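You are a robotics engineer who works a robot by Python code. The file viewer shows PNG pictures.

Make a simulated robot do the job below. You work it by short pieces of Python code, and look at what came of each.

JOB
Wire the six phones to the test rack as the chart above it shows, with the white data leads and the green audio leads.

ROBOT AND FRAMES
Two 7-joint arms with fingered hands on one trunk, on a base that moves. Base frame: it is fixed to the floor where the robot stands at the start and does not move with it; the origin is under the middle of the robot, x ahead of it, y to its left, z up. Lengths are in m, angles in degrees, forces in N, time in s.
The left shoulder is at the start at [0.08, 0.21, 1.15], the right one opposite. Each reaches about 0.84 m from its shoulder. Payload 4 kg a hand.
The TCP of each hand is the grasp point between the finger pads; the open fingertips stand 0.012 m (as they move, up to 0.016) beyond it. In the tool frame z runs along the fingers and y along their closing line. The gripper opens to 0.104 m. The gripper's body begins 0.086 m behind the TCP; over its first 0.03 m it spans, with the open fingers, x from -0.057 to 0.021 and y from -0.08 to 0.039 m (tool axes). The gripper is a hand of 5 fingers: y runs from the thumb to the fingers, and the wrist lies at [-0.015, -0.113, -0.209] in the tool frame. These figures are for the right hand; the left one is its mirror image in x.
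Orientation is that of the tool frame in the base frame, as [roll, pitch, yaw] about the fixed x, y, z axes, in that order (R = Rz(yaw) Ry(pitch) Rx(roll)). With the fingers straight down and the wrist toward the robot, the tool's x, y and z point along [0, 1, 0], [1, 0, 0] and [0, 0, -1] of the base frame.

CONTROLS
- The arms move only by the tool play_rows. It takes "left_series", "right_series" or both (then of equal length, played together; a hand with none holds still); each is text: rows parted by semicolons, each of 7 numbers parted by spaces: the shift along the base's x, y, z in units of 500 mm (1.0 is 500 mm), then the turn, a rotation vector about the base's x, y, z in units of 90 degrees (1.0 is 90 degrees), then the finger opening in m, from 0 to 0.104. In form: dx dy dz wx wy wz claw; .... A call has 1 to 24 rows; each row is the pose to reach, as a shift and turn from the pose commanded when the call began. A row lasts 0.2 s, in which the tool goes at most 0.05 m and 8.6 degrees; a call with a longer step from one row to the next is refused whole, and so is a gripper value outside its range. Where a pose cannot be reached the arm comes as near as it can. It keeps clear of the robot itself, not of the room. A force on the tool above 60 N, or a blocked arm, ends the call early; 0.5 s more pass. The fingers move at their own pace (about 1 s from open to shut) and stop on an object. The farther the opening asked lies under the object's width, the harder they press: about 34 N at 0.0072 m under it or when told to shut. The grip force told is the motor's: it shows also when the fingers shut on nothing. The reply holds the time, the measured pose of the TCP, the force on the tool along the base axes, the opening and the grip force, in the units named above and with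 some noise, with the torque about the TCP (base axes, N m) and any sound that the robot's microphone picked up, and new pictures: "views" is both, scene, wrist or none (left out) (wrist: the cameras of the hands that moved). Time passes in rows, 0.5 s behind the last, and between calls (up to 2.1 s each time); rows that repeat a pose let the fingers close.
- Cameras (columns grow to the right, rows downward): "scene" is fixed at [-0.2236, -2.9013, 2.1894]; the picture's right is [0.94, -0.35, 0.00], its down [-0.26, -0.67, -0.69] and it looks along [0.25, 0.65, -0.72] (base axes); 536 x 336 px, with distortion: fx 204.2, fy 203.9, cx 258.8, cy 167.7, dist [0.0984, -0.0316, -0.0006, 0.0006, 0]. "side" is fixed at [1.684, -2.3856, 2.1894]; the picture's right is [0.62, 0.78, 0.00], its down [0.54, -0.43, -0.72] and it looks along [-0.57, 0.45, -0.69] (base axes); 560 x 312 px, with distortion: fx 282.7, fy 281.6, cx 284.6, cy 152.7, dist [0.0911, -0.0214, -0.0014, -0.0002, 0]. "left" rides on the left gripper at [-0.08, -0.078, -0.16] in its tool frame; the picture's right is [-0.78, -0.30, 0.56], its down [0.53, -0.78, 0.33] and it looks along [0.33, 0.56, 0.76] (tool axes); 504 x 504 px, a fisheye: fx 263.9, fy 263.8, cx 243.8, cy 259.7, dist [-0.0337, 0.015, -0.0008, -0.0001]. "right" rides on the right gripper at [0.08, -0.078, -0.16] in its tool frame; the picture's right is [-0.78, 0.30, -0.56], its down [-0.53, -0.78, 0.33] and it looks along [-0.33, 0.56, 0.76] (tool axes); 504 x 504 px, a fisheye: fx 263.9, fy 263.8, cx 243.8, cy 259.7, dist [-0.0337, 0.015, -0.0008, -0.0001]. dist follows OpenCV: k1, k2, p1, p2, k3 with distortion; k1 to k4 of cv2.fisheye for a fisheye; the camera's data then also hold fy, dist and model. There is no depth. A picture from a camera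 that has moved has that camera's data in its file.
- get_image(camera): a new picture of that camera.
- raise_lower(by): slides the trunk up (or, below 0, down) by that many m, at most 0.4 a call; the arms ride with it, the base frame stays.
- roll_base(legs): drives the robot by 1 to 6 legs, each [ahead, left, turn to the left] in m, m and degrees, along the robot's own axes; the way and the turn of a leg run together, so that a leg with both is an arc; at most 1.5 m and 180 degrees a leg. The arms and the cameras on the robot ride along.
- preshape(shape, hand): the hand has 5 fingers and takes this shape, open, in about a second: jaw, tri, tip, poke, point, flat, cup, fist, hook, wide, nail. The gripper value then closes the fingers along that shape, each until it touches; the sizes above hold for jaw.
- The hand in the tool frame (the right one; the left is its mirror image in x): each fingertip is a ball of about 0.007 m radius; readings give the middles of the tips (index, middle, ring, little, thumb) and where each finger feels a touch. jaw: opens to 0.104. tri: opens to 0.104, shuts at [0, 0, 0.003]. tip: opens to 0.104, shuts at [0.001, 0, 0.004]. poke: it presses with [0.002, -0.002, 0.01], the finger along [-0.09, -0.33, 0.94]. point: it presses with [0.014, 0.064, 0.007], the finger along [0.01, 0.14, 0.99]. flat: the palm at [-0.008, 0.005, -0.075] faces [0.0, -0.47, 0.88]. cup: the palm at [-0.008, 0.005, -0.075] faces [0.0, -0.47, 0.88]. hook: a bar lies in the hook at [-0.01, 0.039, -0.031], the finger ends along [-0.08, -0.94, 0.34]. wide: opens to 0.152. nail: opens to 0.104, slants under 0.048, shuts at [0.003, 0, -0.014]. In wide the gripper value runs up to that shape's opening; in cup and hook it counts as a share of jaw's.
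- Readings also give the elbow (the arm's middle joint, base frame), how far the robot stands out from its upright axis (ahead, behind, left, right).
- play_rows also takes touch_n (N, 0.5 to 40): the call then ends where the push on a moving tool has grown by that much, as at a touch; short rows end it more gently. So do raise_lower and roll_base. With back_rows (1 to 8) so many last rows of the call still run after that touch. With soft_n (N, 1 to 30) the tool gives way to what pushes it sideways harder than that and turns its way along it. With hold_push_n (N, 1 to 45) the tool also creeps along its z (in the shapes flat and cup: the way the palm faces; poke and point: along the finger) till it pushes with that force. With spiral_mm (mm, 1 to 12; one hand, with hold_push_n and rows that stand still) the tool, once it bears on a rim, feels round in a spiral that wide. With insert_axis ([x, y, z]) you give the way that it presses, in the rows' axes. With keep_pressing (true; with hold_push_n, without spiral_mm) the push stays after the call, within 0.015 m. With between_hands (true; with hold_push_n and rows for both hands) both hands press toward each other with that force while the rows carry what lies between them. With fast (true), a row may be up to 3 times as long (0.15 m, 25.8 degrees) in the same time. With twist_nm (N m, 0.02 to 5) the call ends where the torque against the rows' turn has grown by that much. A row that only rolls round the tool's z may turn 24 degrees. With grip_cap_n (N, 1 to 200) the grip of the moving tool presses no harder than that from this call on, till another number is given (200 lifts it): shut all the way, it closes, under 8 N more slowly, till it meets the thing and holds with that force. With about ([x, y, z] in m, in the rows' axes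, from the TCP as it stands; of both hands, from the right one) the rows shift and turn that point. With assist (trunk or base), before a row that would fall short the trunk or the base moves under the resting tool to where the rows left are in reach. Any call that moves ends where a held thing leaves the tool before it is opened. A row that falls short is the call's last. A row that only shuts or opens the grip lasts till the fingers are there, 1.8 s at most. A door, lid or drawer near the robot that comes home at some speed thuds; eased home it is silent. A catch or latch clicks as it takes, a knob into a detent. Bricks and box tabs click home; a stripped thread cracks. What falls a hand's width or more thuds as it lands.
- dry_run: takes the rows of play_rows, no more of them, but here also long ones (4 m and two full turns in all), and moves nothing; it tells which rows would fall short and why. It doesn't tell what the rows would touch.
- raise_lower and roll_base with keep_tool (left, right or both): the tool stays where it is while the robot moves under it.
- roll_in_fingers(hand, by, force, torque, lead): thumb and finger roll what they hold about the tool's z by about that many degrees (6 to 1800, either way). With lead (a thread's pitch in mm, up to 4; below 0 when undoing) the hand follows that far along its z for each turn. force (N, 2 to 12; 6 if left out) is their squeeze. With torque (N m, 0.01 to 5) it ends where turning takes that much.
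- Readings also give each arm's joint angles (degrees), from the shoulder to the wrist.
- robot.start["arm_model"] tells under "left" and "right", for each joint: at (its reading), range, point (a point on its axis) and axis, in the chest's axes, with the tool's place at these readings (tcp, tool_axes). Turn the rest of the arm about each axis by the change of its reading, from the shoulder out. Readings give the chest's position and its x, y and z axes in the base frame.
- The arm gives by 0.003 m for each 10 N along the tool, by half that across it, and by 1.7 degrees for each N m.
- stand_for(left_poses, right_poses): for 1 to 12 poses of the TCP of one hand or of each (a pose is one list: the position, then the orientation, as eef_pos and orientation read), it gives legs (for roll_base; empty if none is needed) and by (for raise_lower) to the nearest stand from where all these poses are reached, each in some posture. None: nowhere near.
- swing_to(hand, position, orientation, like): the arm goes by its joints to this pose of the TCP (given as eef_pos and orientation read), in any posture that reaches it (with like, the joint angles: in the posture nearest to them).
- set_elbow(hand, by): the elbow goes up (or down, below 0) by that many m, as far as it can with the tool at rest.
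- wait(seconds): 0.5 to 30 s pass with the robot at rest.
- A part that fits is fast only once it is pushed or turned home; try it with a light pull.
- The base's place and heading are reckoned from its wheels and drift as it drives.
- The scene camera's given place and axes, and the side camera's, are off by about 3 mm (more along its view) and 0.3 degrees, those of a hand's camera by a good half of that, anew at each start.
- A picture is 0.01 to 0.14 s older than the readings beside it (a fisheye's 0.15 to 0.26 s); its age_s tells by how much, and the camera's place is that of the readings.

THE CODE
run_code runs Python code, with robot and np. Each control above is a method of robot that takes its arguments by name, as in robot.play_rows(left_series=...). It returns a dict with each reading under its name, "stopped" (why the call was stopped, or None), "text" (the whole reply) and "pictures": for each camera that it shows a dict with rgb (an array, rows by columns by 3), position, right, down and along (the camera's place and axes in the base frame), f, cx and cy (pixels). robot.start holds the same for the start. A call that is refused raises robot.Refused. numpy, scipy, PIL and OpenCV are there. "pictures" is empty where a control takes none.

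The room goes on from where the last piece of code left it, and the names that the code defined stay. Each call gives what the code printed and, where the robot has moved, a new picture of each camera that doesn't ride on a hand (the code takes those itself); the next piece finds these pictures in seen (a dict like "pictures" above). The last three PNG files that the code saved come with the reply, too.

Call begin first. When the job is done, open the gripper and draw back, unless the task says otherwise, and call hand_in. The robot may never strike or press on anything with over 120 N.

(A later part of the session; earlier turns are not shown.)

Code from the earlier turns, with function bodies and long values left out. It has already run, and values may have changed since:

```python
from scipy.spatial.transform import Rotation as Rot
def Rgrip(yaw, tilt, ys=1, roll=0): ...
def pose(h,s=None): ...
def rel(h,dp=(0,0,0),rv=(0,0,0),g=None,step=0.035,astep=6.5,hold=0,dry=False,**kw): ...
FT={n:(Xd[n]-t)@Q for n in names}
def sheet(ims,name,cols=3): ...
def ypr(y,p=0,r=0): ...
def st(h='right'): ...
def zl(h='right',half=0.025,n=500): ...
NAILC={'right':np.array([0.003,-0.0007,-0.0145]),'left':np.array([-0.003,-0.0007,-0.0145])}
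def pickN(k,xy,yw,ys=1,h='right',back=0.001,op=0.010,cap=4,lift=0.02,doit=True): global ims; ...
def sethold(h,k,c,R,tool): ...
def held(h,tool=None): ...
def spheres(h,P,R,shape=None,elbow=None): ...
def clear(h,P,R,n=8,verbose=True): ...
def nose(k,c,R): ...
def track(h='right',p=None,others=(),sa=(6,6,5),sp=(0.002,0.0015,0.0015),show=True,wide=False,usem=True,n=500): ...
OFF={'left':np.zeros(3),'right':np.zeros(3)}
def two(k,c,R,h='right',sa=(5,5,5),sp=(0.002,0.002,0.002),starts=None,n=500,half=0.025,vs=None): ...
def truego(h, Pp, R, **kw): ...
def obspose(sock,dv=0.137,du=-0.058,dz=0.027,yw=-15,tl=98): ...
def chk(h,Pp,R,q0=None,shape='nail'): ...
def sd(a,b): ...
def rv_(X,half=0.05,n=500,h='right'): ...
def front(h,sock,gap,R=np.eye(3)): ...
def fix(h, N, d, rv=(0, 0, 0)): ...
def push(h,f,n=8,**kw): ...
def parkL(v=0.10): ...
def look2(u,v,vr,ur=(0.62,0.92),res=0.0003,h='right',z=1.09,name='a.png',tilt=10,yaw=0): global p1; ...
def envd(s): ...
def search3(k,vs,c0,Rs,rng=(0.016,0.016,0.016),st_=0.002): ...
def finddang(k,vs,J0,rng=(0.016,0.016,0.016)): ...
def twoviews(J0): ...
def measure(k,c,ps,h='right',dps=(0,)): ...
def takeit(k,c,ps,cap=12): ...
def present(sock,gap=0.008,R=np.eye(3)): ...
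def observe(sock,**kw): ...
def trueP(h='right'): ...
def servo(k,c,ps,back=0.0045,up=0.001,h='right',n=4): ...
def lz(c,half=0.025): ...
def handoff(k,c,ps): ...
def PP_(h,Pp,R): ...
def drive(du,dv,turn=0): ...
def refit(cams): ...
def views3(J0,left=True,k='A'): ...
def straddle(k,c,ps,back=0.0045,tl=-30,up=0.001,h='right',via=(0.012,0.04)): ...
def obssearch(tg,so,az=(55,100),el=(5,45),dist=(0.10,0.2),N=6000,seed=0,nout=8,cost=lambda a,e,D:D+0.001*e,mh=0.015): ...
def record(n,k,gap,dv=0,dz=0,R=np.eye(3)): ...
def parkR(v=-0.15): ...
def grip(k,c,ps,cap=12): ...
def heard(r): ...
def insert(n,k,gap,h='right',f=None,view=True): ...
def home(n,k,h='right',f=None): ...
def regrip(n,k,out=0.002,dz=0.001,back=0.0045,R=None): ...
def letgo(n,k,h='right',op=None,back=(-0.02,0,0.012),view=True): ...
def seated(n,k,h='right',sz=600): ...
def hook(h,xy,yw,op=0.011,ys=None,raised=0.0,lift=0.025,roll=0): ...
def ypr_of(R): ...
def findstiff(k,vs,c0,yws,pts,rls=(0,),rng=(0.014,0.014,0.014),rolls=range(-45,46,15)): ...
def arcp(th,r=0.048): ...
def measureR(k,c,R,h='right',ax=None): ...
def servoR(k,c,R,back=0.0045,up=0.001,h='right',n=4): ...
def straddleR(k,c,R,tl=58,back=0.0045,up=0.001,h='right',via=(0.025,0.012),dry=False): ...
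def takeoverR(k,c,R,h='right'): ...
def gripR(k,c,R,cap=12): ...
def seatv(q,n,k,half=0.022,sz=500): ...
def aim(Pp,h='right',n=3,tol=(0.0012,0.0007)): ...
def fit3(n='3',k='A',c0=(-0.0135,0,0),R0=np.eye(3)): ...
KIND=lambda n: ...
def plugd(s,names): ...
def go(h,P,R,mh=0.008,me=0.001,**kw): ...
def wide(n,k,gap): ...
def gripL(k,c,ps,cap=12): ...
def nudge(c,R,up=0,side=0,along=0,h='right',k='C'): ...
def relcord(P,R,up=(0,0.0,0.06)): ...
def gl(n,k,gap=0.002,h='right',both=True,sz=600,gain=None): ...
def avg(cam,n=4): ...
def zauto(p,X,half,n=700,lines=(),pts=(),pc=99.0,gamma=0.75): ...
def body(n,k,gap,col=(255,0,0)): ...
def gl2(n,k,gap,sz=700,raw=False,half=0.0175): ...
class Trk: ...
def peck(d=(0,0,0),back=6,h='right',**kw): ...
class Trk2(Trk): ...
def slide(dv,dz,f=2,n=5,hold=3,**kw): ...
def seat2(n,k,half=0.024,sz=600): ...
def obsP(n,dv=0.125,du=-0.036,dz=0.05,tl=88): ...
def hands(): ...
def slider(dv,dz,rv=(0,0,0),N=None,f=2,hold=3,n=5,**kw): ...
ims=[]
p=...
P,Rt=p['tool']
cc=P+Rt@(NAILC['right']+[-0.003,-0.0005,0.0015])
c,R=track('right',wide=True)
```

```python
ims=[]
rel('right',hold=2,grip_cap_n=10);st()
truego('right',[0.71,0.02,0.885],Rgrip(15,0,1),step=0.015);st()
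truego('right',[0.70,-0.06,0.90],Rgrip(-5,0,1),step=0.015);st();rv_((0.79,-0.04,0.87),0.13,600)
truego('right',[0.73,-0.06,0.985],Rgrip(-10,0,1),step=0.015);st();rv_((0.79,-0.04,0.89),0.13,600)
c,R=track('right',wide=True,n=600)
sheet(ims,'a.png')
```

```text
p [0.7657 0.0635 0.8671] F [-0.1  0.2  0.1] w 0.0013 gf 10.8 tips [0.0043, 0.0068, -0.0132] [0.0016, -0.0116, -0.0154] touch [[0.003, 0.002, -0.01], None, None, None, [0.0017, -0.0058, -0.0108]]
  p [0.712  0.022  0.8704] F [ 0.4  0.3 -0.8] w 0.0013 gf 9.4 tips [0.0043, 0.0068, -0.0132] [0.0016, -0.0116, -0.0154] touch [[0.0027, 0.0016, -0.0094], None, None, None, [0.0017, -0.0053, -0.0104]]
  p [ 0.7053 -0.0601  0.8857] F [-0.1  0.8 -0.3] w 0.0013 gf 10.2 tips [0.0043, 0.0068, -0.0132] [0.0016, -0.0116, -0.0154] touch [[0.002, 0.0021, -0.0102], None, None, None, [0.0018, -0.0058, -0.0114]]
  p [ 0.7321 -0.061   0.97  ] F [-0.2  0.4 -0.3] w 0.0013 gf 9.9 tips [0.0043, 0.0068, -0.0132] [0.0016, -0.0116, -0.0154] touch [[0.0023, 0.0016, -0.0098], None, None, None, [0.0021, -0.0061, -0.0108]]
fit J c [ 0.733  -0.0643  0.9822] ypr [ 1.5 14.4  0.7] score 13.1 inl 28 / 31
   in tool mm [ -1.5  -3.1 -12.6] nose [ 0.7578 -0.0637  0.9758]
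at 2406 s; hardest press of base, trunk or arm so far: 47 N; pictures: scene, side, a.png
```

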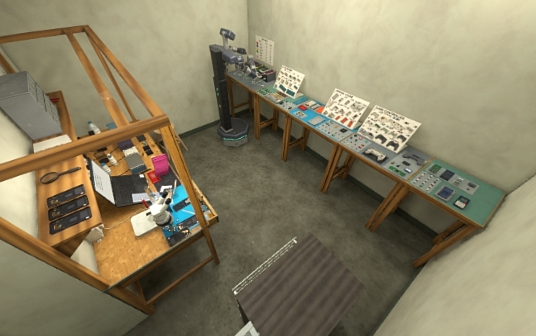

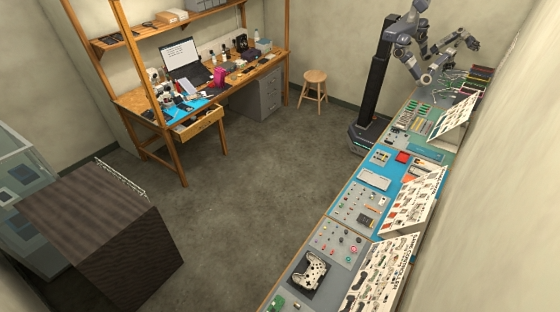

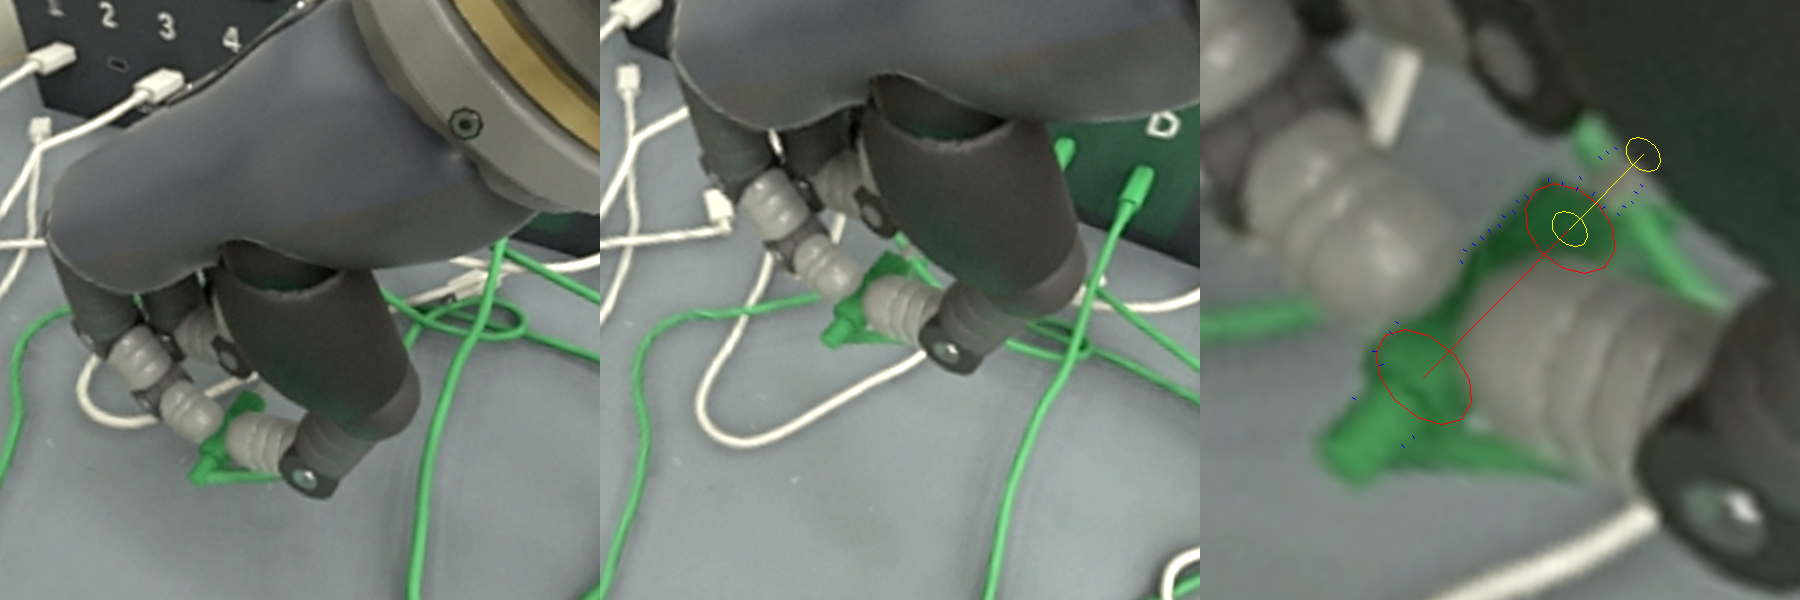

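```python
ims=[]
P,Rt=front('right','yellowJ',0.07,ypr(0,0,15));go('right',P+[0,-0.015,0.025],Rt,step=0.015);st()
P,Rt=front('right','yellowJ',0.025,ypr(0,0,30));go('right',P,Rt,step=0.01,hold=1);st();print(ypr_of(Rt@Rgrip(0,0,1).T))
Pl,Rl=obspose('yellowJ',dv=0.125,du=-0.036,dz=0.05,tl=88);print(clear('left',Pl,Rl))
obsP('yellowJ');print(hands())
gl2('yellowJ','J',0.025,half=0.04)
sheet(ims,'a.png',2)
```

```text
p [ 0.8166 -0.0317  0.9772] F [0.3 1.  0. ] w 0.0013 gf 10.3 tips [0.0043, 0.0068, -0.0132] [0.0016, -0.0116, -0.0154] touch [[0.002, 0.0014, -0.0113], None, None, None, [0.0019, -0.006, -0.011]]
  clear right {'plugs': 0.017}
  p [ 0.8577 -0.0147  0.9494] F [-0.5 -1.   1.1] w 0.0013 gf 9.6 tips [0.0043, 0.0068, -0.0132] [0.0016, -0.0116, -0.0154] touch [[0.0024, 0.0016, -0.0106], None, None, None, [0.0022, -0.0056, -0.0109]]
[-17.   -6.3  31.5]
{'rack': np.float64(0.038005308607621135), 'table': np.float64(0.06954137156316526), 'wall': np.float64(0.027920360532108425), 'board': np.float64(0.4532850740314714), 'board2': np.float64(0.44570180975822565), 'bits': np.float64(0.4617014202812269), 'plugs': np.float64(0.08650165154169304), 'hand': np.float64(0.02824069979127903)}
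0.027
  reg True True
  p [ 0.8589 -0.0156  0.9486] F [ 0.4 -0.1 -0.1] w 0.0013 gf 10.1 tips [0.0043, 0.0068, -0.0132] [0.0016, -0.0116, -0.0154] touch [[0.0016, 0.0018, -0.0101], None, None, None, [0.0015, -0.0056, -0.0107]]
at 2414 s; hardest press of base, trunk or arm so far: 47 N; pictures: scene, side, a.png
```

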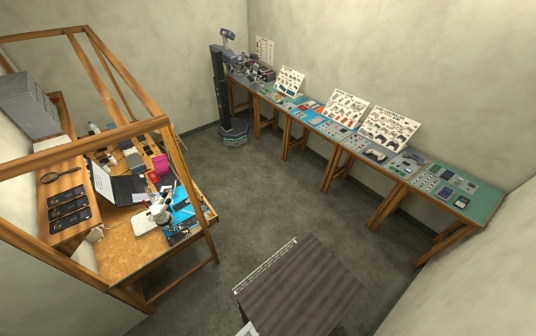

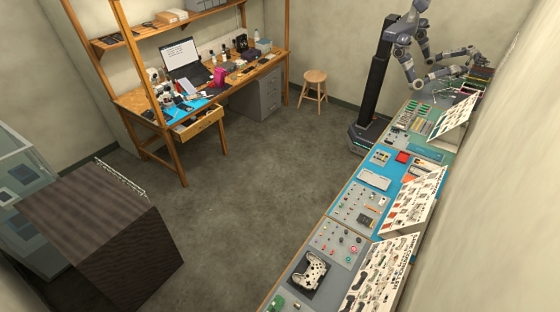

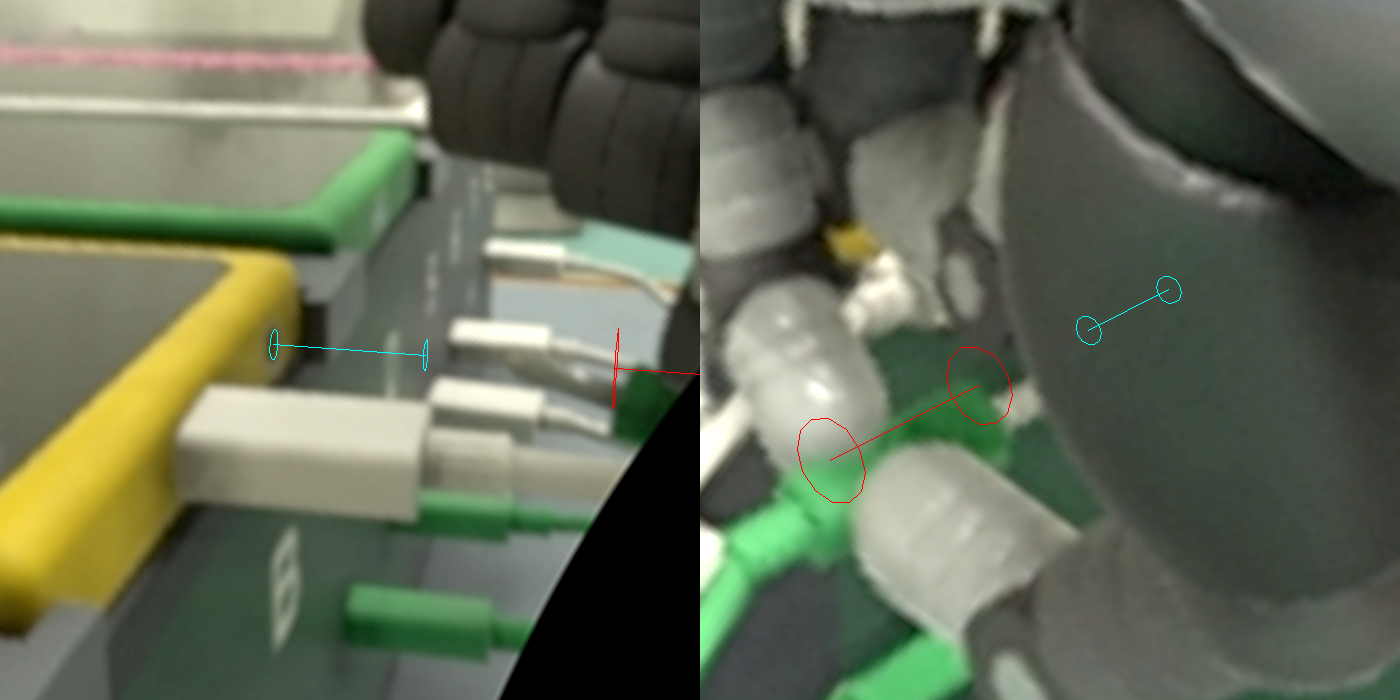

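```python
ims=[]
P,R=pose('right');go('right',P+[0.016,0,0.0045],R,step=0.008,hold=1,me=-0.002);st()
for yw in (-20,-25,-30):
  for tl in (88,):
    Pl,Rl=obspose('yellowJ',dv=0.125,du=-0.036,dz=0.055,tl=tl,yw=yw);print(yw,tl,{k:round(float(v),3) for k,v in clear('left',Pl,Rl,verbose=False).items()})
gl2('yellowJ','J',0.009,half=0.03)
sheet(ims,'a.png',2)
```

```text
clear right {'rack': 0.016, 'plugs': 0.005, 'hand': 0.018}
  p [ 0.875  -0.0159  0.9545] F [-0.5  0.5  0.2] w 0.0013 gf 9.6 tips [0.0043, 0.0068, -0.0132] [0.0016, -0.0116, -0.0154] touch [[0.0016, 0.002, -0.0105], None, None, None, [0.0016, -0.0062, -0.0114]]
-20 88 {'rack': 0.037, 'table': 0.07, 'wall': 0.05, 'board': 0.447, 'board2': 0.438, 'bits': 0.454, 'plugs': 0.087, 'hand': 0.017}
-25 88 {'rack': 0.037, 'table': 0.07, 'wall': 0.051, 'board': 0.441, 'board2': 0.432, 'bits': 0.445, 'plugs': 0.087, 'hand': 0.014}
-30 88 {'rack': 0.037, 'table': 0.07, 'wall': 0.052, 'board': 0.436, 'board2': 0.427, 'bits': 0.437, 'plugs': 0.087, 'hand': 0.011}
  reg True True
  p [ 0.8748 -0.016   0.9542] F [ 0.1 -0.  -0.3] w 0.0013 gf 10.1 tips [0.0043, 0.0068, -0.0132] [0.0016, -0.0116, -0.0154] touch [[0.0027, 0.0017, -0.0098], None, None, None, [0.0022, -0.0064, -0.0102]]
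at 2416 s; hardest press of base, trunk or arm so far: 47 N; pictures: scene, side, a.png
```

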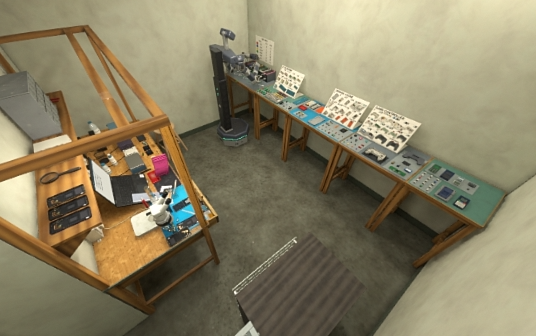

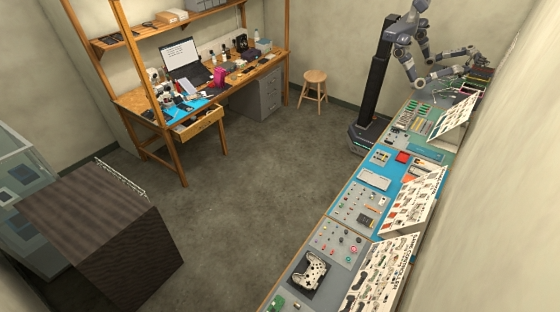

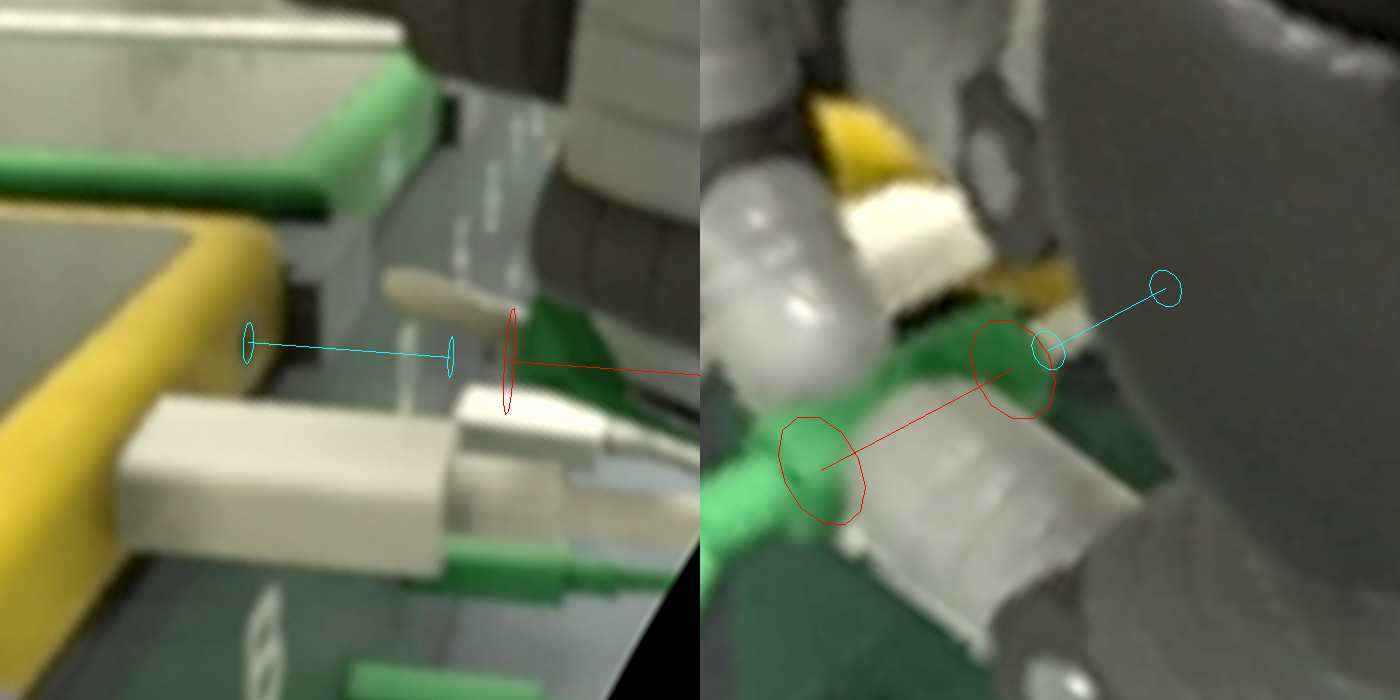

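```python
ims=[]
c0=FT['yellowJ']+[-0.0355,0,0.0]
c,R=two('J',c0,ypr(0,-12,30),vs=[gl.p,gl.q],sa=(6,6,6),starts=[((0,0,0),(0,0,0)),((0,0,0),(-6,0,0)),((0,0,0),(6,0,0))],n=600,half=0.03)
print(R[:,0],nose('J',c,R)-FT['yellowJ'])
sheet(ims,'a.png',2)
```

```text
fit J c [ 0.8721 -0.0211  0.962 ] ypr [-14.6 -10.7  32.7] score 30.6 inl 62 / 79
   nose [ 0.8964 -0.0275  0.9668] in tool [-0.3 -1.2 -9.8]
[ 0.9507 -0.2481  0.186 ] [-0.0114 -0.005   0.005 ]
at 2416 s; hardest press of base, trunk or arm so far: 47 N; pictures: a.png
```

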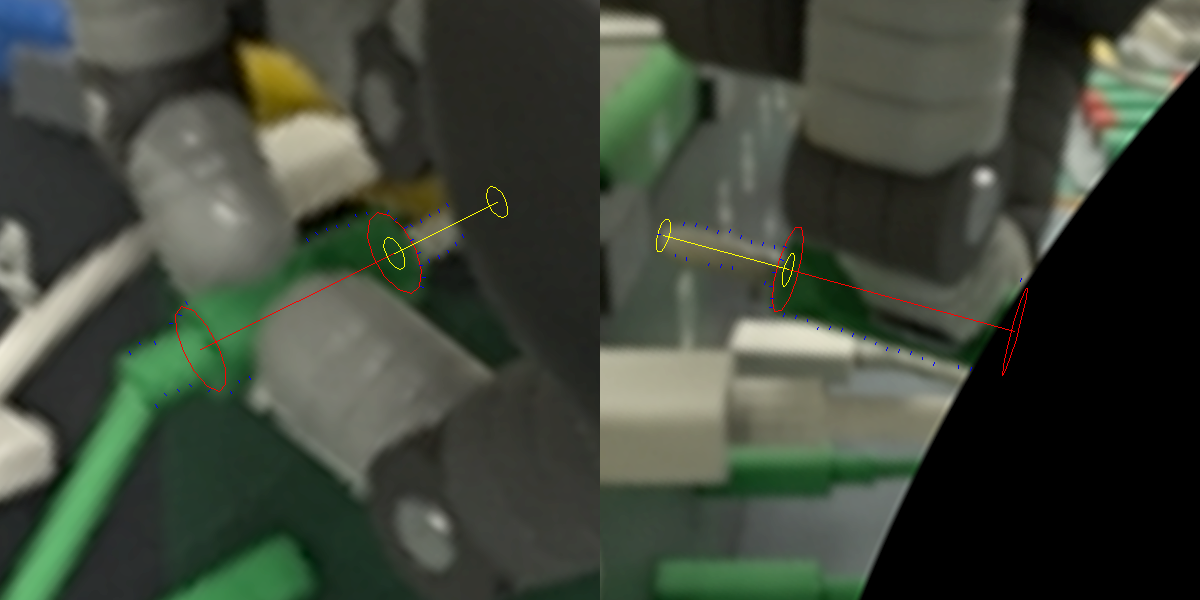

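```python
ims=[]
def align2(n,gap,roll=30,**kw):
    c,R=held('right');x=R[:,0];Q=Rot.align_vectors([[1,0,0]],[x])[0].as_matrix()
    P,Rt=front('right',n,gap,Q@R);
    if roll is not None:
        r0=ypr_of(Rt@Rgrip(0,0,1).T)[2];P,Rt=front('right',n,gap,ypr(0,0,roll-r0)@Q@R)
    print('  hand ypr',ypr_of(Rt@Rgrip(0,0,1).T));go('right',P,Rt,step=0.006,astep=4,hold=1,me=-0.003,**kw)
align2('yellowJ',0.006,roll=32);print(hands())
gl2('yellowJ','J',0.006,half=0.025)
c,R=two('J',None,None,vs=[gl.p,gl.q],sa=(4,4,4),n=700,half=0.028);print(R[:,0],(nose('J',c,R)-FT['yellowJ'])*1e3)
sheet(ims,'a.png',2)
```

```text
hand ypr [-2.4  4.5 32. ]
  clear right {'rack': 0.007, 'plugs': 0.005, 'hand': 0.016}
0.014
  reg True True
  p [ 0.8754 -0.0155  0.955 ] F [-0.2  0.3  0. ] w 0.0013 gf 10.4 tips [0.0043, 0.0068, -0.0132] [0.0016, -0.0116, -0.0154] touch [[0.0024, 0.0021, -0.0106], None, None, None, [0.0016, -0.006, -0.0104]]
fit J c [ 0.8766 -0.0224  0.9615] ypr [-0.5 -0.7 34.2] score 35.9 inl 69 / 98
   nose [ 0.9022 -0.0226  0.9618] in tool [-0.6 -2.5 -9.1]
[ 0.9999 -0.0084  0.0124] [-5.5568 -0.1147  0.0084]
at 2419 s; hardest press of base, trunk or arm so far: 47 N; pictures: scene, side, a.png
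```

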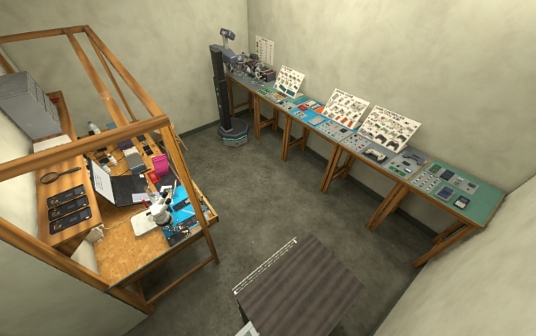

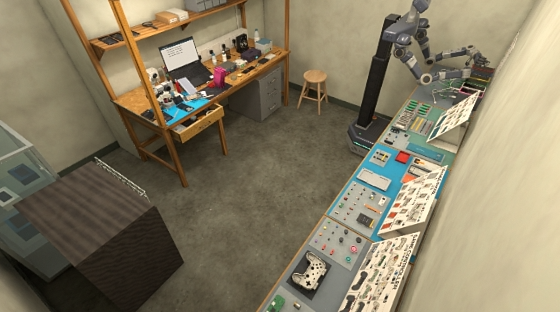

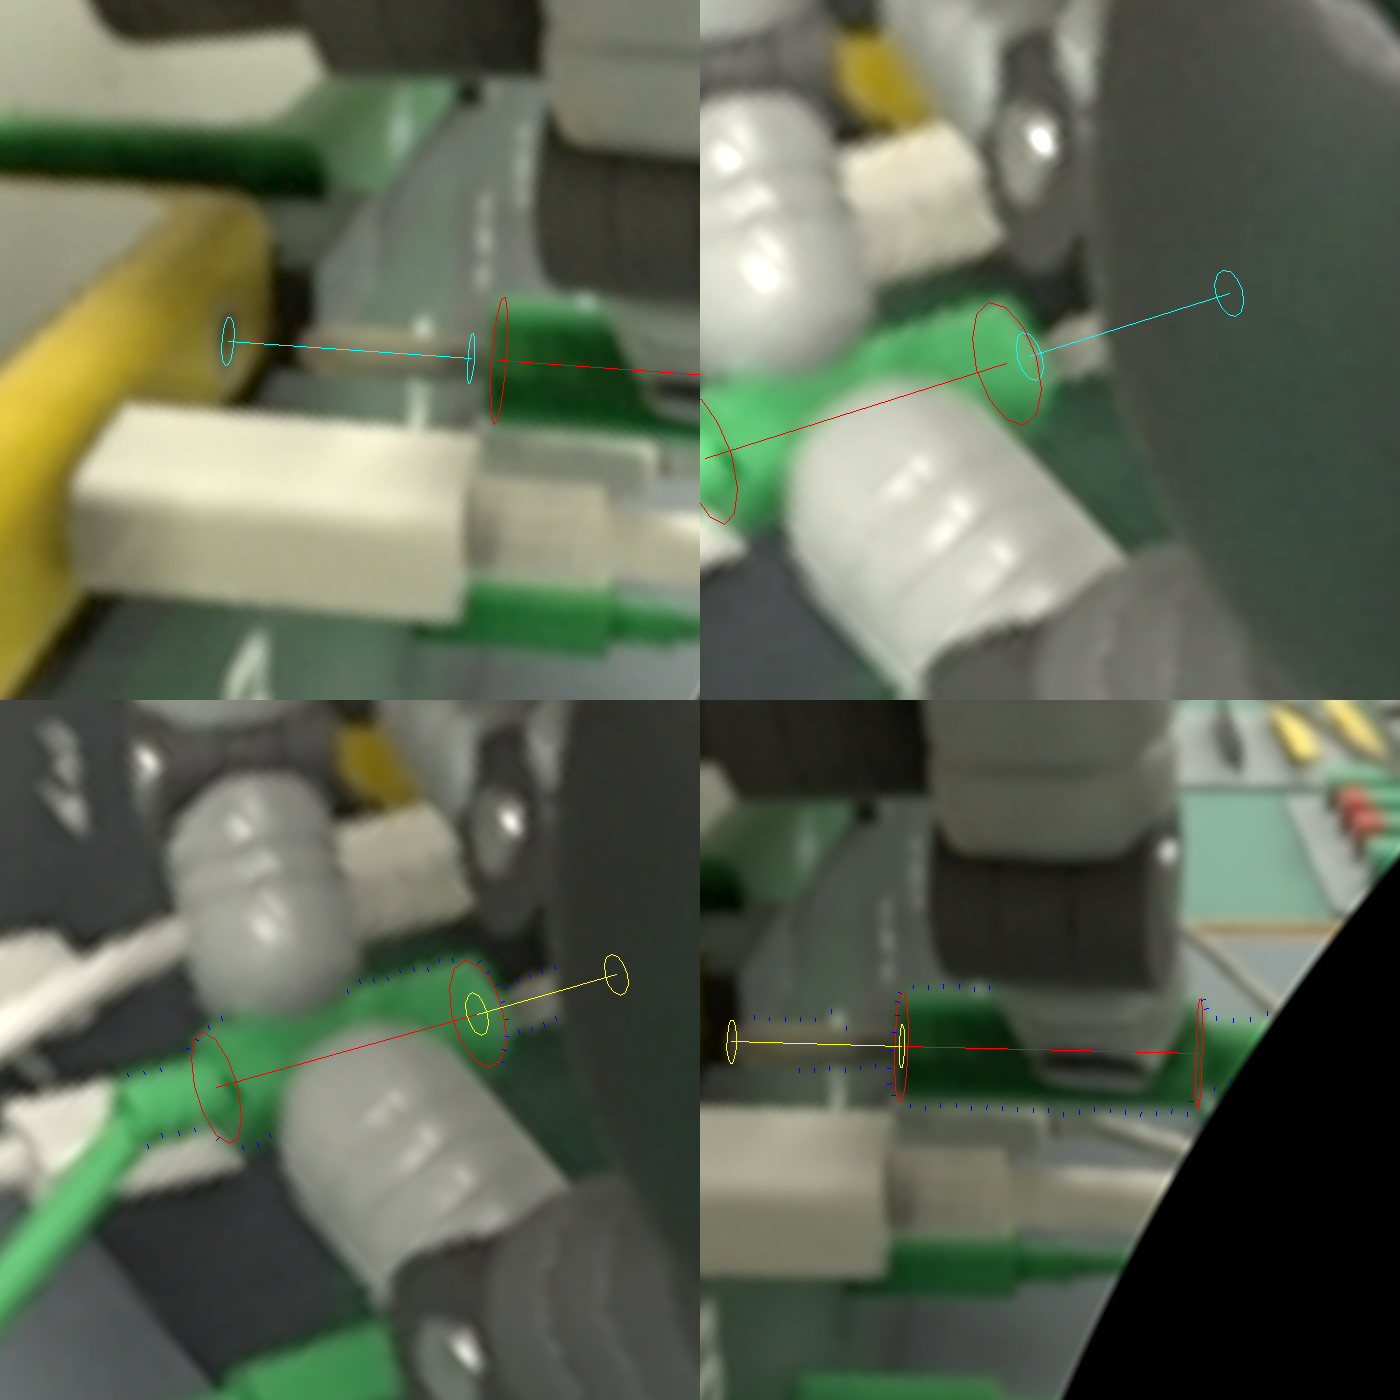

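```python
ims=[]
Pl,Rl=obspose('yellowJ',dv=0.14,du=-0.04,dz=0.055,tl=88);go('left',Pl,Rl,hold=1)
P,R=pose('right');so=spheres('left',*pose('left'))
for du in (0.005,0.01,0.015,0.02):
    s=spheres('right',P+OFF['right']+[du,0,0],R);e=envd(s);dd=np.linalg.norm(np.maximum(0,np.maximum(np.array([0.908,-0.338,0.8])-s[:,:3],s[:,:3]-np.array([1.1,0.245,0.969]))),axis=1)-s[:,3];i=dd.argmin()
    print(du,round(e['rack'],4),round(e['plugs'],4),round(sd(s,so),4),dd[i].round(4),s[i].round(3))
r=push('right',2.5,10)
gl2('yellowJ','J',-0.003,half=0.025)
sheet(ims,'a.png',2)
```

```text
0.005 0.0092 0.0043 0.0244 0.0102 [ 0.91  -0.038  0.988  0.009]
0.01 0.0068 0.004 0.0234 0.0086 [ 0.899 -0.031  0.984  0.009]
0.015 0.0053 0.004 0.0223 0.0067 [ 0.904 -0.031  0.984  0.009]
0.02 0.0035 0.004 0.0213 0.0056 [ 0.891 -0.085  0.985  0.018]
  push 2.5 moved mm [ 9.4 -1.5 -0.8] F [-0.4  0.  -0.2] w 0.0013 gf 10.1
  reg True True
  p [ 0.8849 -0.0175  0.9545] F [-2.3  0.5 -0.2] w 0.0013 gf 9.8 tips [0.0043, 0.0068, -0.0132] [0.0016, -0.0116, -0.0154] touch [[0.0022, 0.0015, -0.0097], None, None, None, [0.003, -0.0062, -0.0109]]
at 2423 s; hardest press of base, trunk or arm so far: 47 N; pictures: scene, side, a.png
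```

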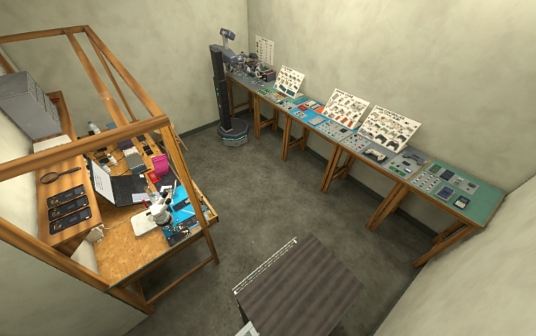

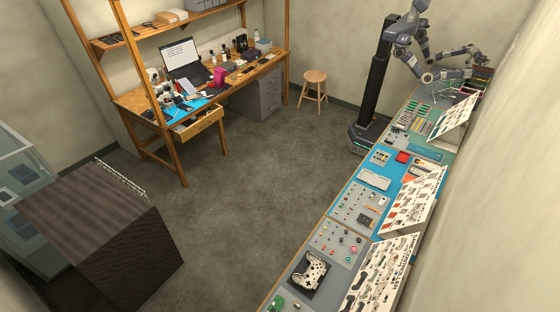

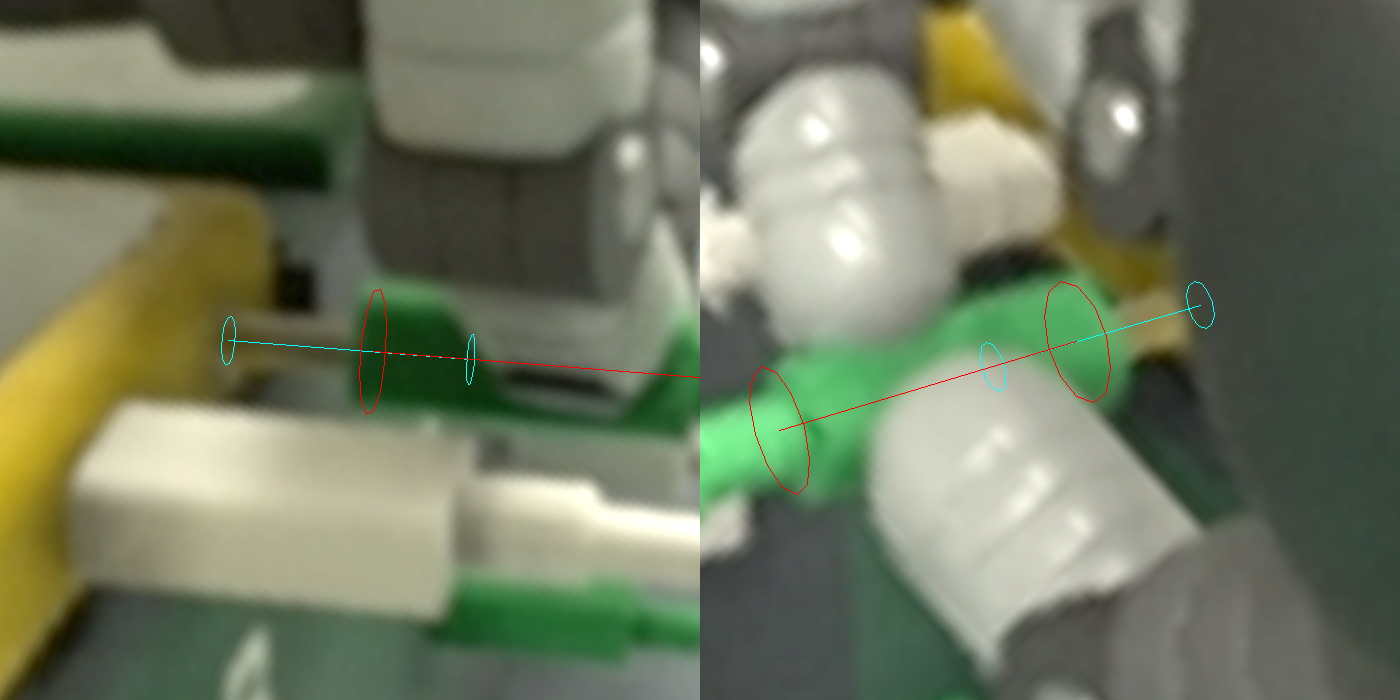

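```python
ims=[]
r=push('right',5,8);print(heard(r))
gl2('yellowJ','J',-0.009,half=0.025)
sheet(ims,'a.png',2)
```

```text
push 5 moved mm [4.2 0.5 1.1] F [-2.6  0.6  0.1] w 0.0014 gf 9.9
False
  reg True True
  p [ 0.8891 -0.017   0.9557] F [-3.   0.4 -0.1] w 0.0014 gf 9.9 tips [0.0043, 0.0068, -0.0132] [0.0016, -0.0116, -0.0154] touch [[0.0025, 0.0021, -0.0099], None, None, None, [0.0025, -0.0066, -0.0112]]
at 2426 s; hardest press of base, trunk or arm so far: 47 N; pictures: scene, side, a.png
```

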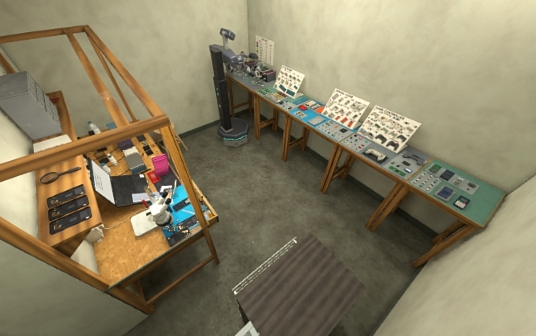

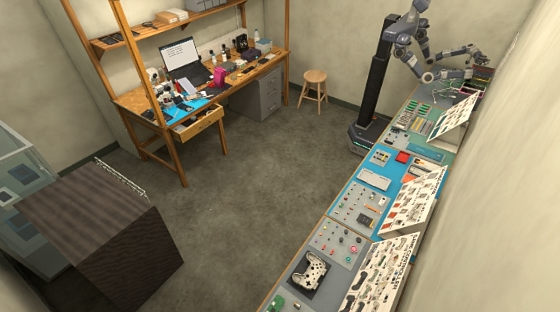

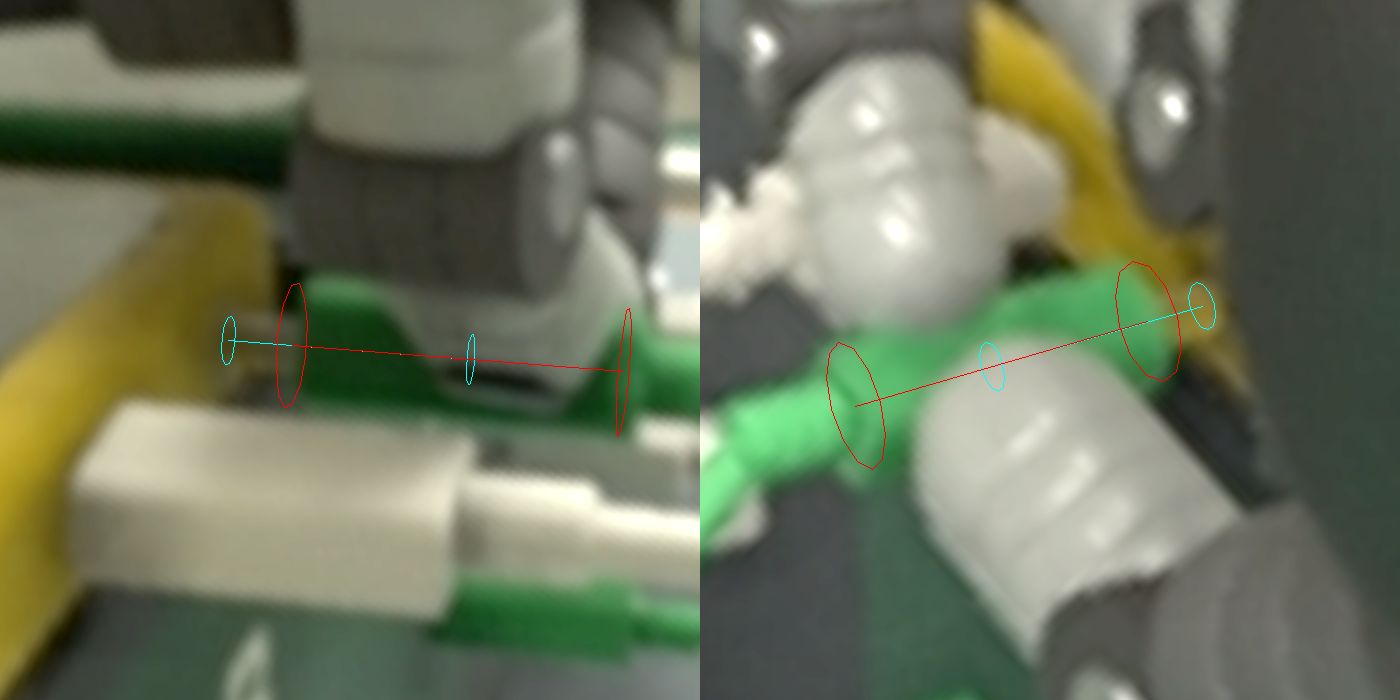

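```python
ims=[]
r=push('right',7,7,grip_cap_n=12);print(heard(r));st()
if not heard(r):
    r=push('right',11,7,grip_cap_n=16);print(heard(r));st()
gl2('yellowJ','J',-0.0137,half=0.025)
sheet(ims,'a.png',2)
```

```text
push 7 moved mm [ 4.2 -0.6 -0.5] F [-4.  -1.6  0.1] w 0.0011 gf 12.1
False
  p [ 0.8933 -0.0176  0.9552] F [-4.  -1.6  0.1] w 0.0011 gf 12.1 tips [0.0082, 0.0057, -0.0132] [0.0037, -0.0111, -0.0154] touch [[0.0084, 0.0018, -0.0102], None, None, None, [0.0039, -0.0059, -0.0091]]
  push 11 moved mm [2.  1.3 1.4] F [-9.3 -0.3  0. ] w 0.0008 gf 15.9
False
  p [ 0.8953 -0.0163  0.9566] F [-9.3 -0.3  0. ] w 0.0008 gf 15.9 tips [0.0046, 0.0071, -0.0128] [0.0048, -0.0115, -0.0149] touch [[0.0011, 0.002, -0.0089], None, None, None, [0.0046, -0.0064, -0.0105]]
  reg True True
  p [ 0.8953 -0.0163  0.9566] F [-10.2  -0.3  -0.2] w 0.0011 gf 15.4 tips [0.0046, 0.0071, -0.0128] [0.0048, -0.0115, -0.0149] touch [[0.0004, 0.0021, -0.0094], None, None, None, [0.0037, -0.006, -0.01]]
at 2431 s; hardest press of base, trunk or arm so far: 47 N; pictures: scene, side, a.png
```

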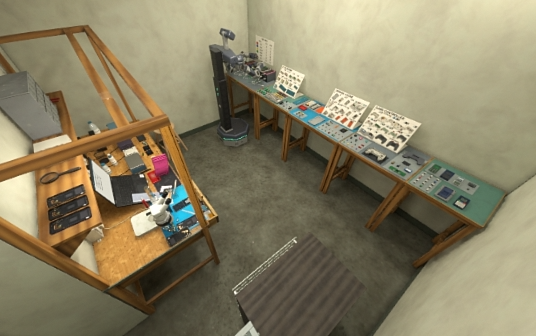

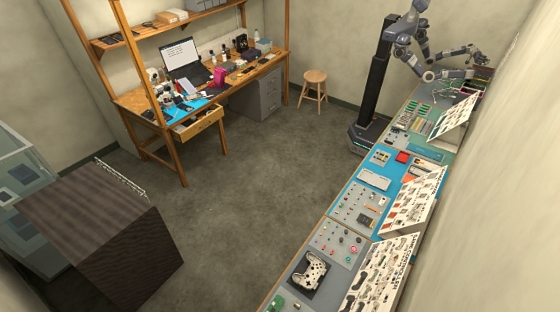

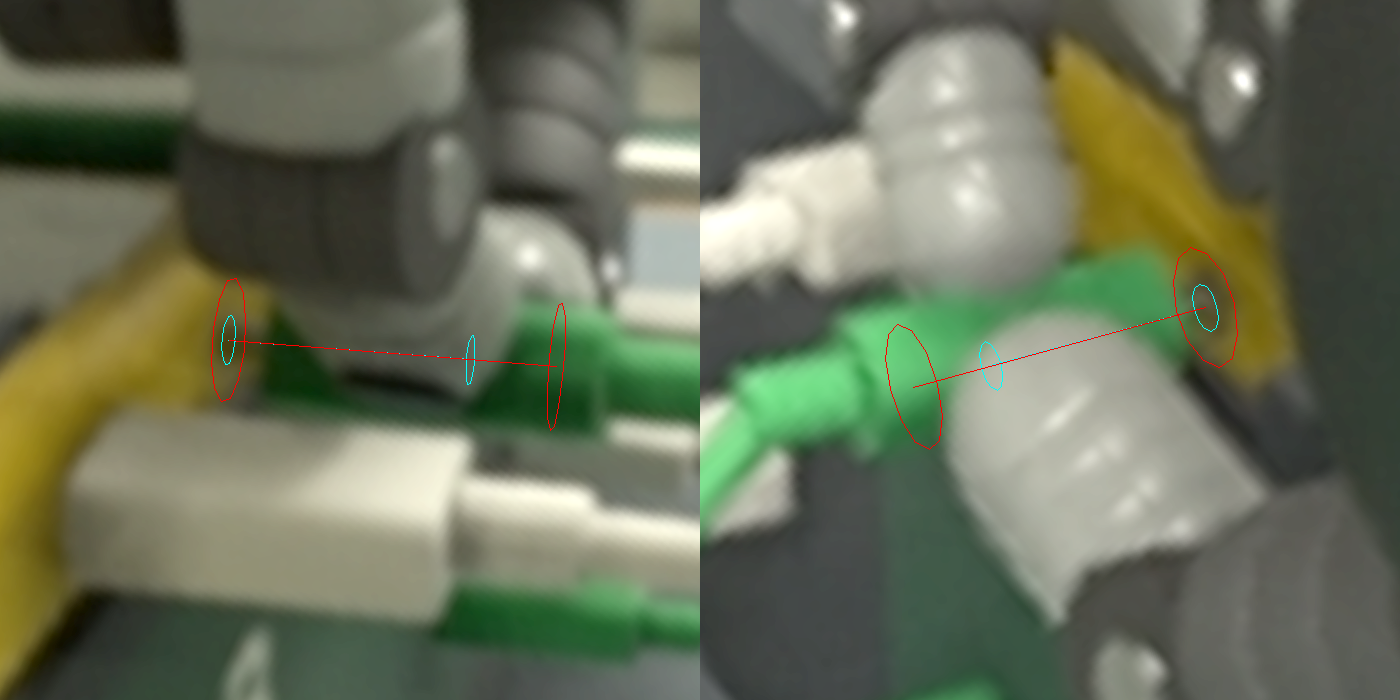

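```python
ims=[]
push('right',1,5);rel('right',g=0.013,hold=2,grip_cap_n=12);st()
P,R=pose('right');rel('right',-R[:,2]*0.006+[-0.004,0,0],step=0.004);st()
Rj=Rgrip(0,45,1,35);Pp=FT['yellowJ']+[-0.0033-0.0185,0,0]+ypr(0,0,35)@[0,0,0.001]
s,q=chk('right',Pp,Rj);print(sd(s,spheres('left',*pose('left'))))
s,q=chk('right',Pp+[0.005,0,0],Rj);print(sd(s,spheres('left',*pose('left'))))
gl2('yellowJ','J',-0.0104,half=0.025)
sheet(ims,'a.png',2)
```

```text
  push 1 moved mm [-0.9 -0.6 -0.2] F [-3.9  0.4  0.4] w 0.0003 gf 16.0
  p [ 0.8933 -0.018   0.9547] F [-0.9  0.1  0.3] w 0.0132 gf 0.0 tips [0.0031, 0.0143, -0.0125] [0.0028, -0.0141, -0.0149] touch None
  p [ 0.8902 -0.019   0.9598] F [-0.7  1.2  0.1] w 0.0132 gf 0.0 tips [0.0031, 0.0143, -0.0125] [0.0028, -0.0141, -0.0149] touch None
right e 0.0 m 70.8 [  0.  35. -50.  76.  54. -18. -63.] elb [ 0.57 -0.42  0.95] {'rack': 0.01, 'bits': 0.032, 'plugs': 0.0}
0.04613839442049317
right e 0.0 m 71.9 [  0.  36. -50.  75.  56. -18. -65.] elb [ 0.57 -0.42  0.96] {'rack': 0.005, 'bits': 0.032, 'plugs': 0.0}
0.04377908904212807
  reg True True
  p [ 0.8905 -0.019   0.9595] F [-0.   0.3  0. ] w 0.0132 gf 0.1 tips [0.0031, 0.0143, -0.0125] [0.0028, -0.0141, -0.0149] touch None
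at 2436 s; hardest press of base, trunk or arm so far: 47 N; pictures: scene, side, a.png
```

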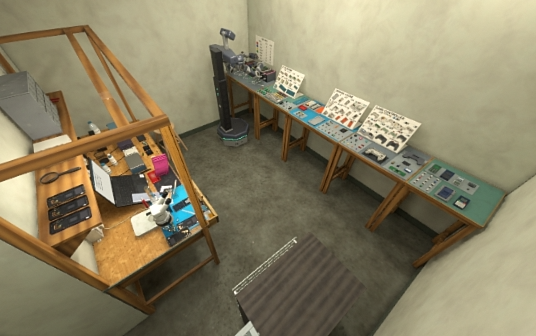

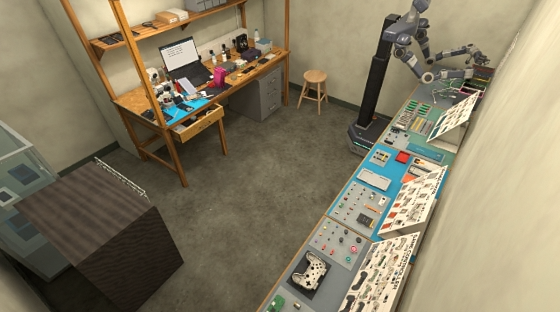

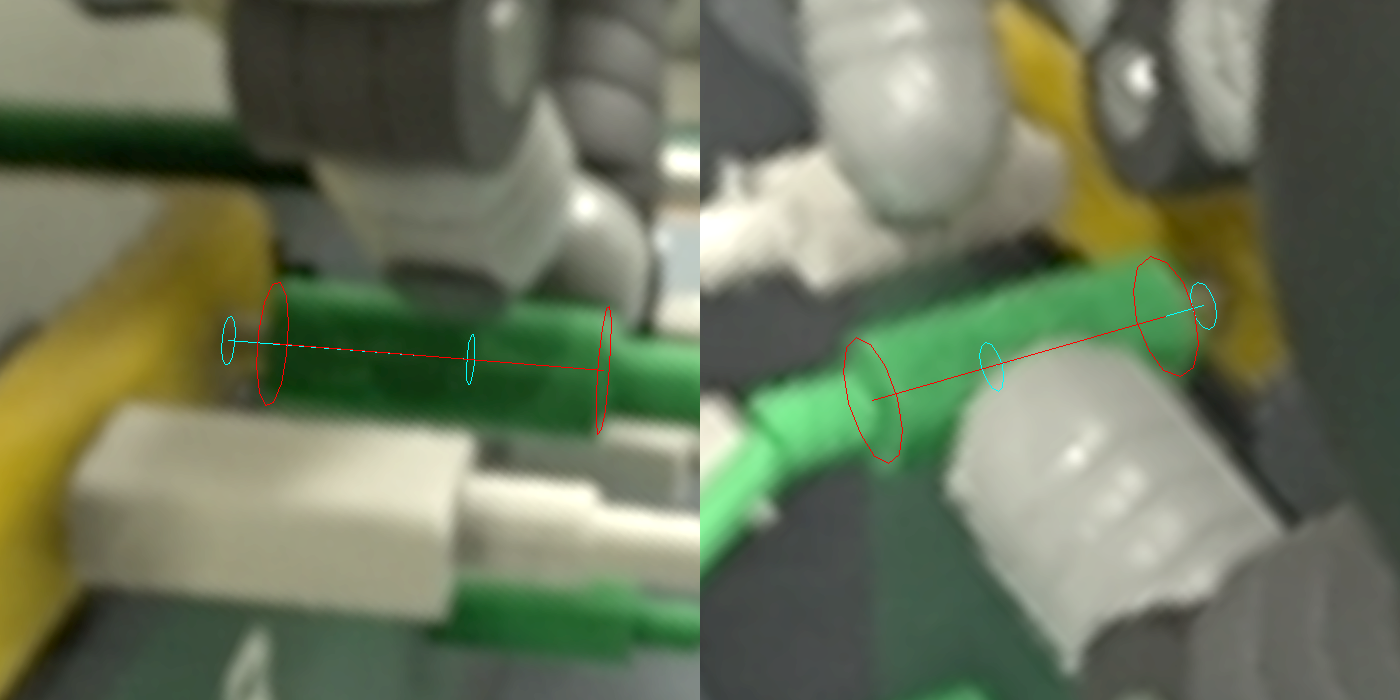

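```python
ims=[]
up35=ypr(0,0,35)[:,2]
truego('right',Pp+up35*0.009,Rj,step=0.006,astep=6,me=-0.001,hold=1);st()
aim(Pp+up35*0.006)
truego('right',Pp,Rj,step=0.003,me=-0.003,hold=1);st()
aim(Pp);st()
gl2('yellowJ','J',-0.0104,half=0.025)
sheet(ims,'a.png',2)
```

```text
clear right {'rack': 0.009, 'plugs': 0.009}
  p [ 0.8976 -0.0249  0.9637] F [-0.4 -0.2  0.8] w 0.0131 gf 0.1 tips [0.0031, 0.0143, -0.0125] [0.0019, -0.0153, -0.0151] touch None
  err [ 1.   3.5 -2.7] True
  err [1.9 0.  1.2] True
  err [-0.9 -1.5 -2.7] True
  clear right {'rack': 0.008, 'plugs': 0.0}
  p [ 0.8995 -0.0201  0.9554] F [-0.  -0.4 -0.4] w 0.0131 gf 0.1 tips [0.0031, 0.0143, -0.0125] [0.0019, -0.0153, -0.0151] touch None
  err [0.4 1.1 1.7] True
  err [-2.1  1.5 -0.4] True
  err [-1.1 -0.7 -0.3] True
  p [ 0.8988 -0.0185  0.9571] F [-0.3  0.  -0.3] w 0.0131 gf 0.2 tips [0.0031, 0.0143, -0.0125] [0.0019, -0.0153, -0.0151] touch None
  reg True True
  p [ 0.8989 -0.0185  0.9571] F [ 0.  -0.   0.4] w 0.0131 gf 0.0 tips [0.0031, 0.0143, -0.0125] [0.0019, -0.0153, -0.0151] touch None
at 2445 s; hardest press of base, trunk or arm so far: 47 N; pictures: scene, side, a.png
```

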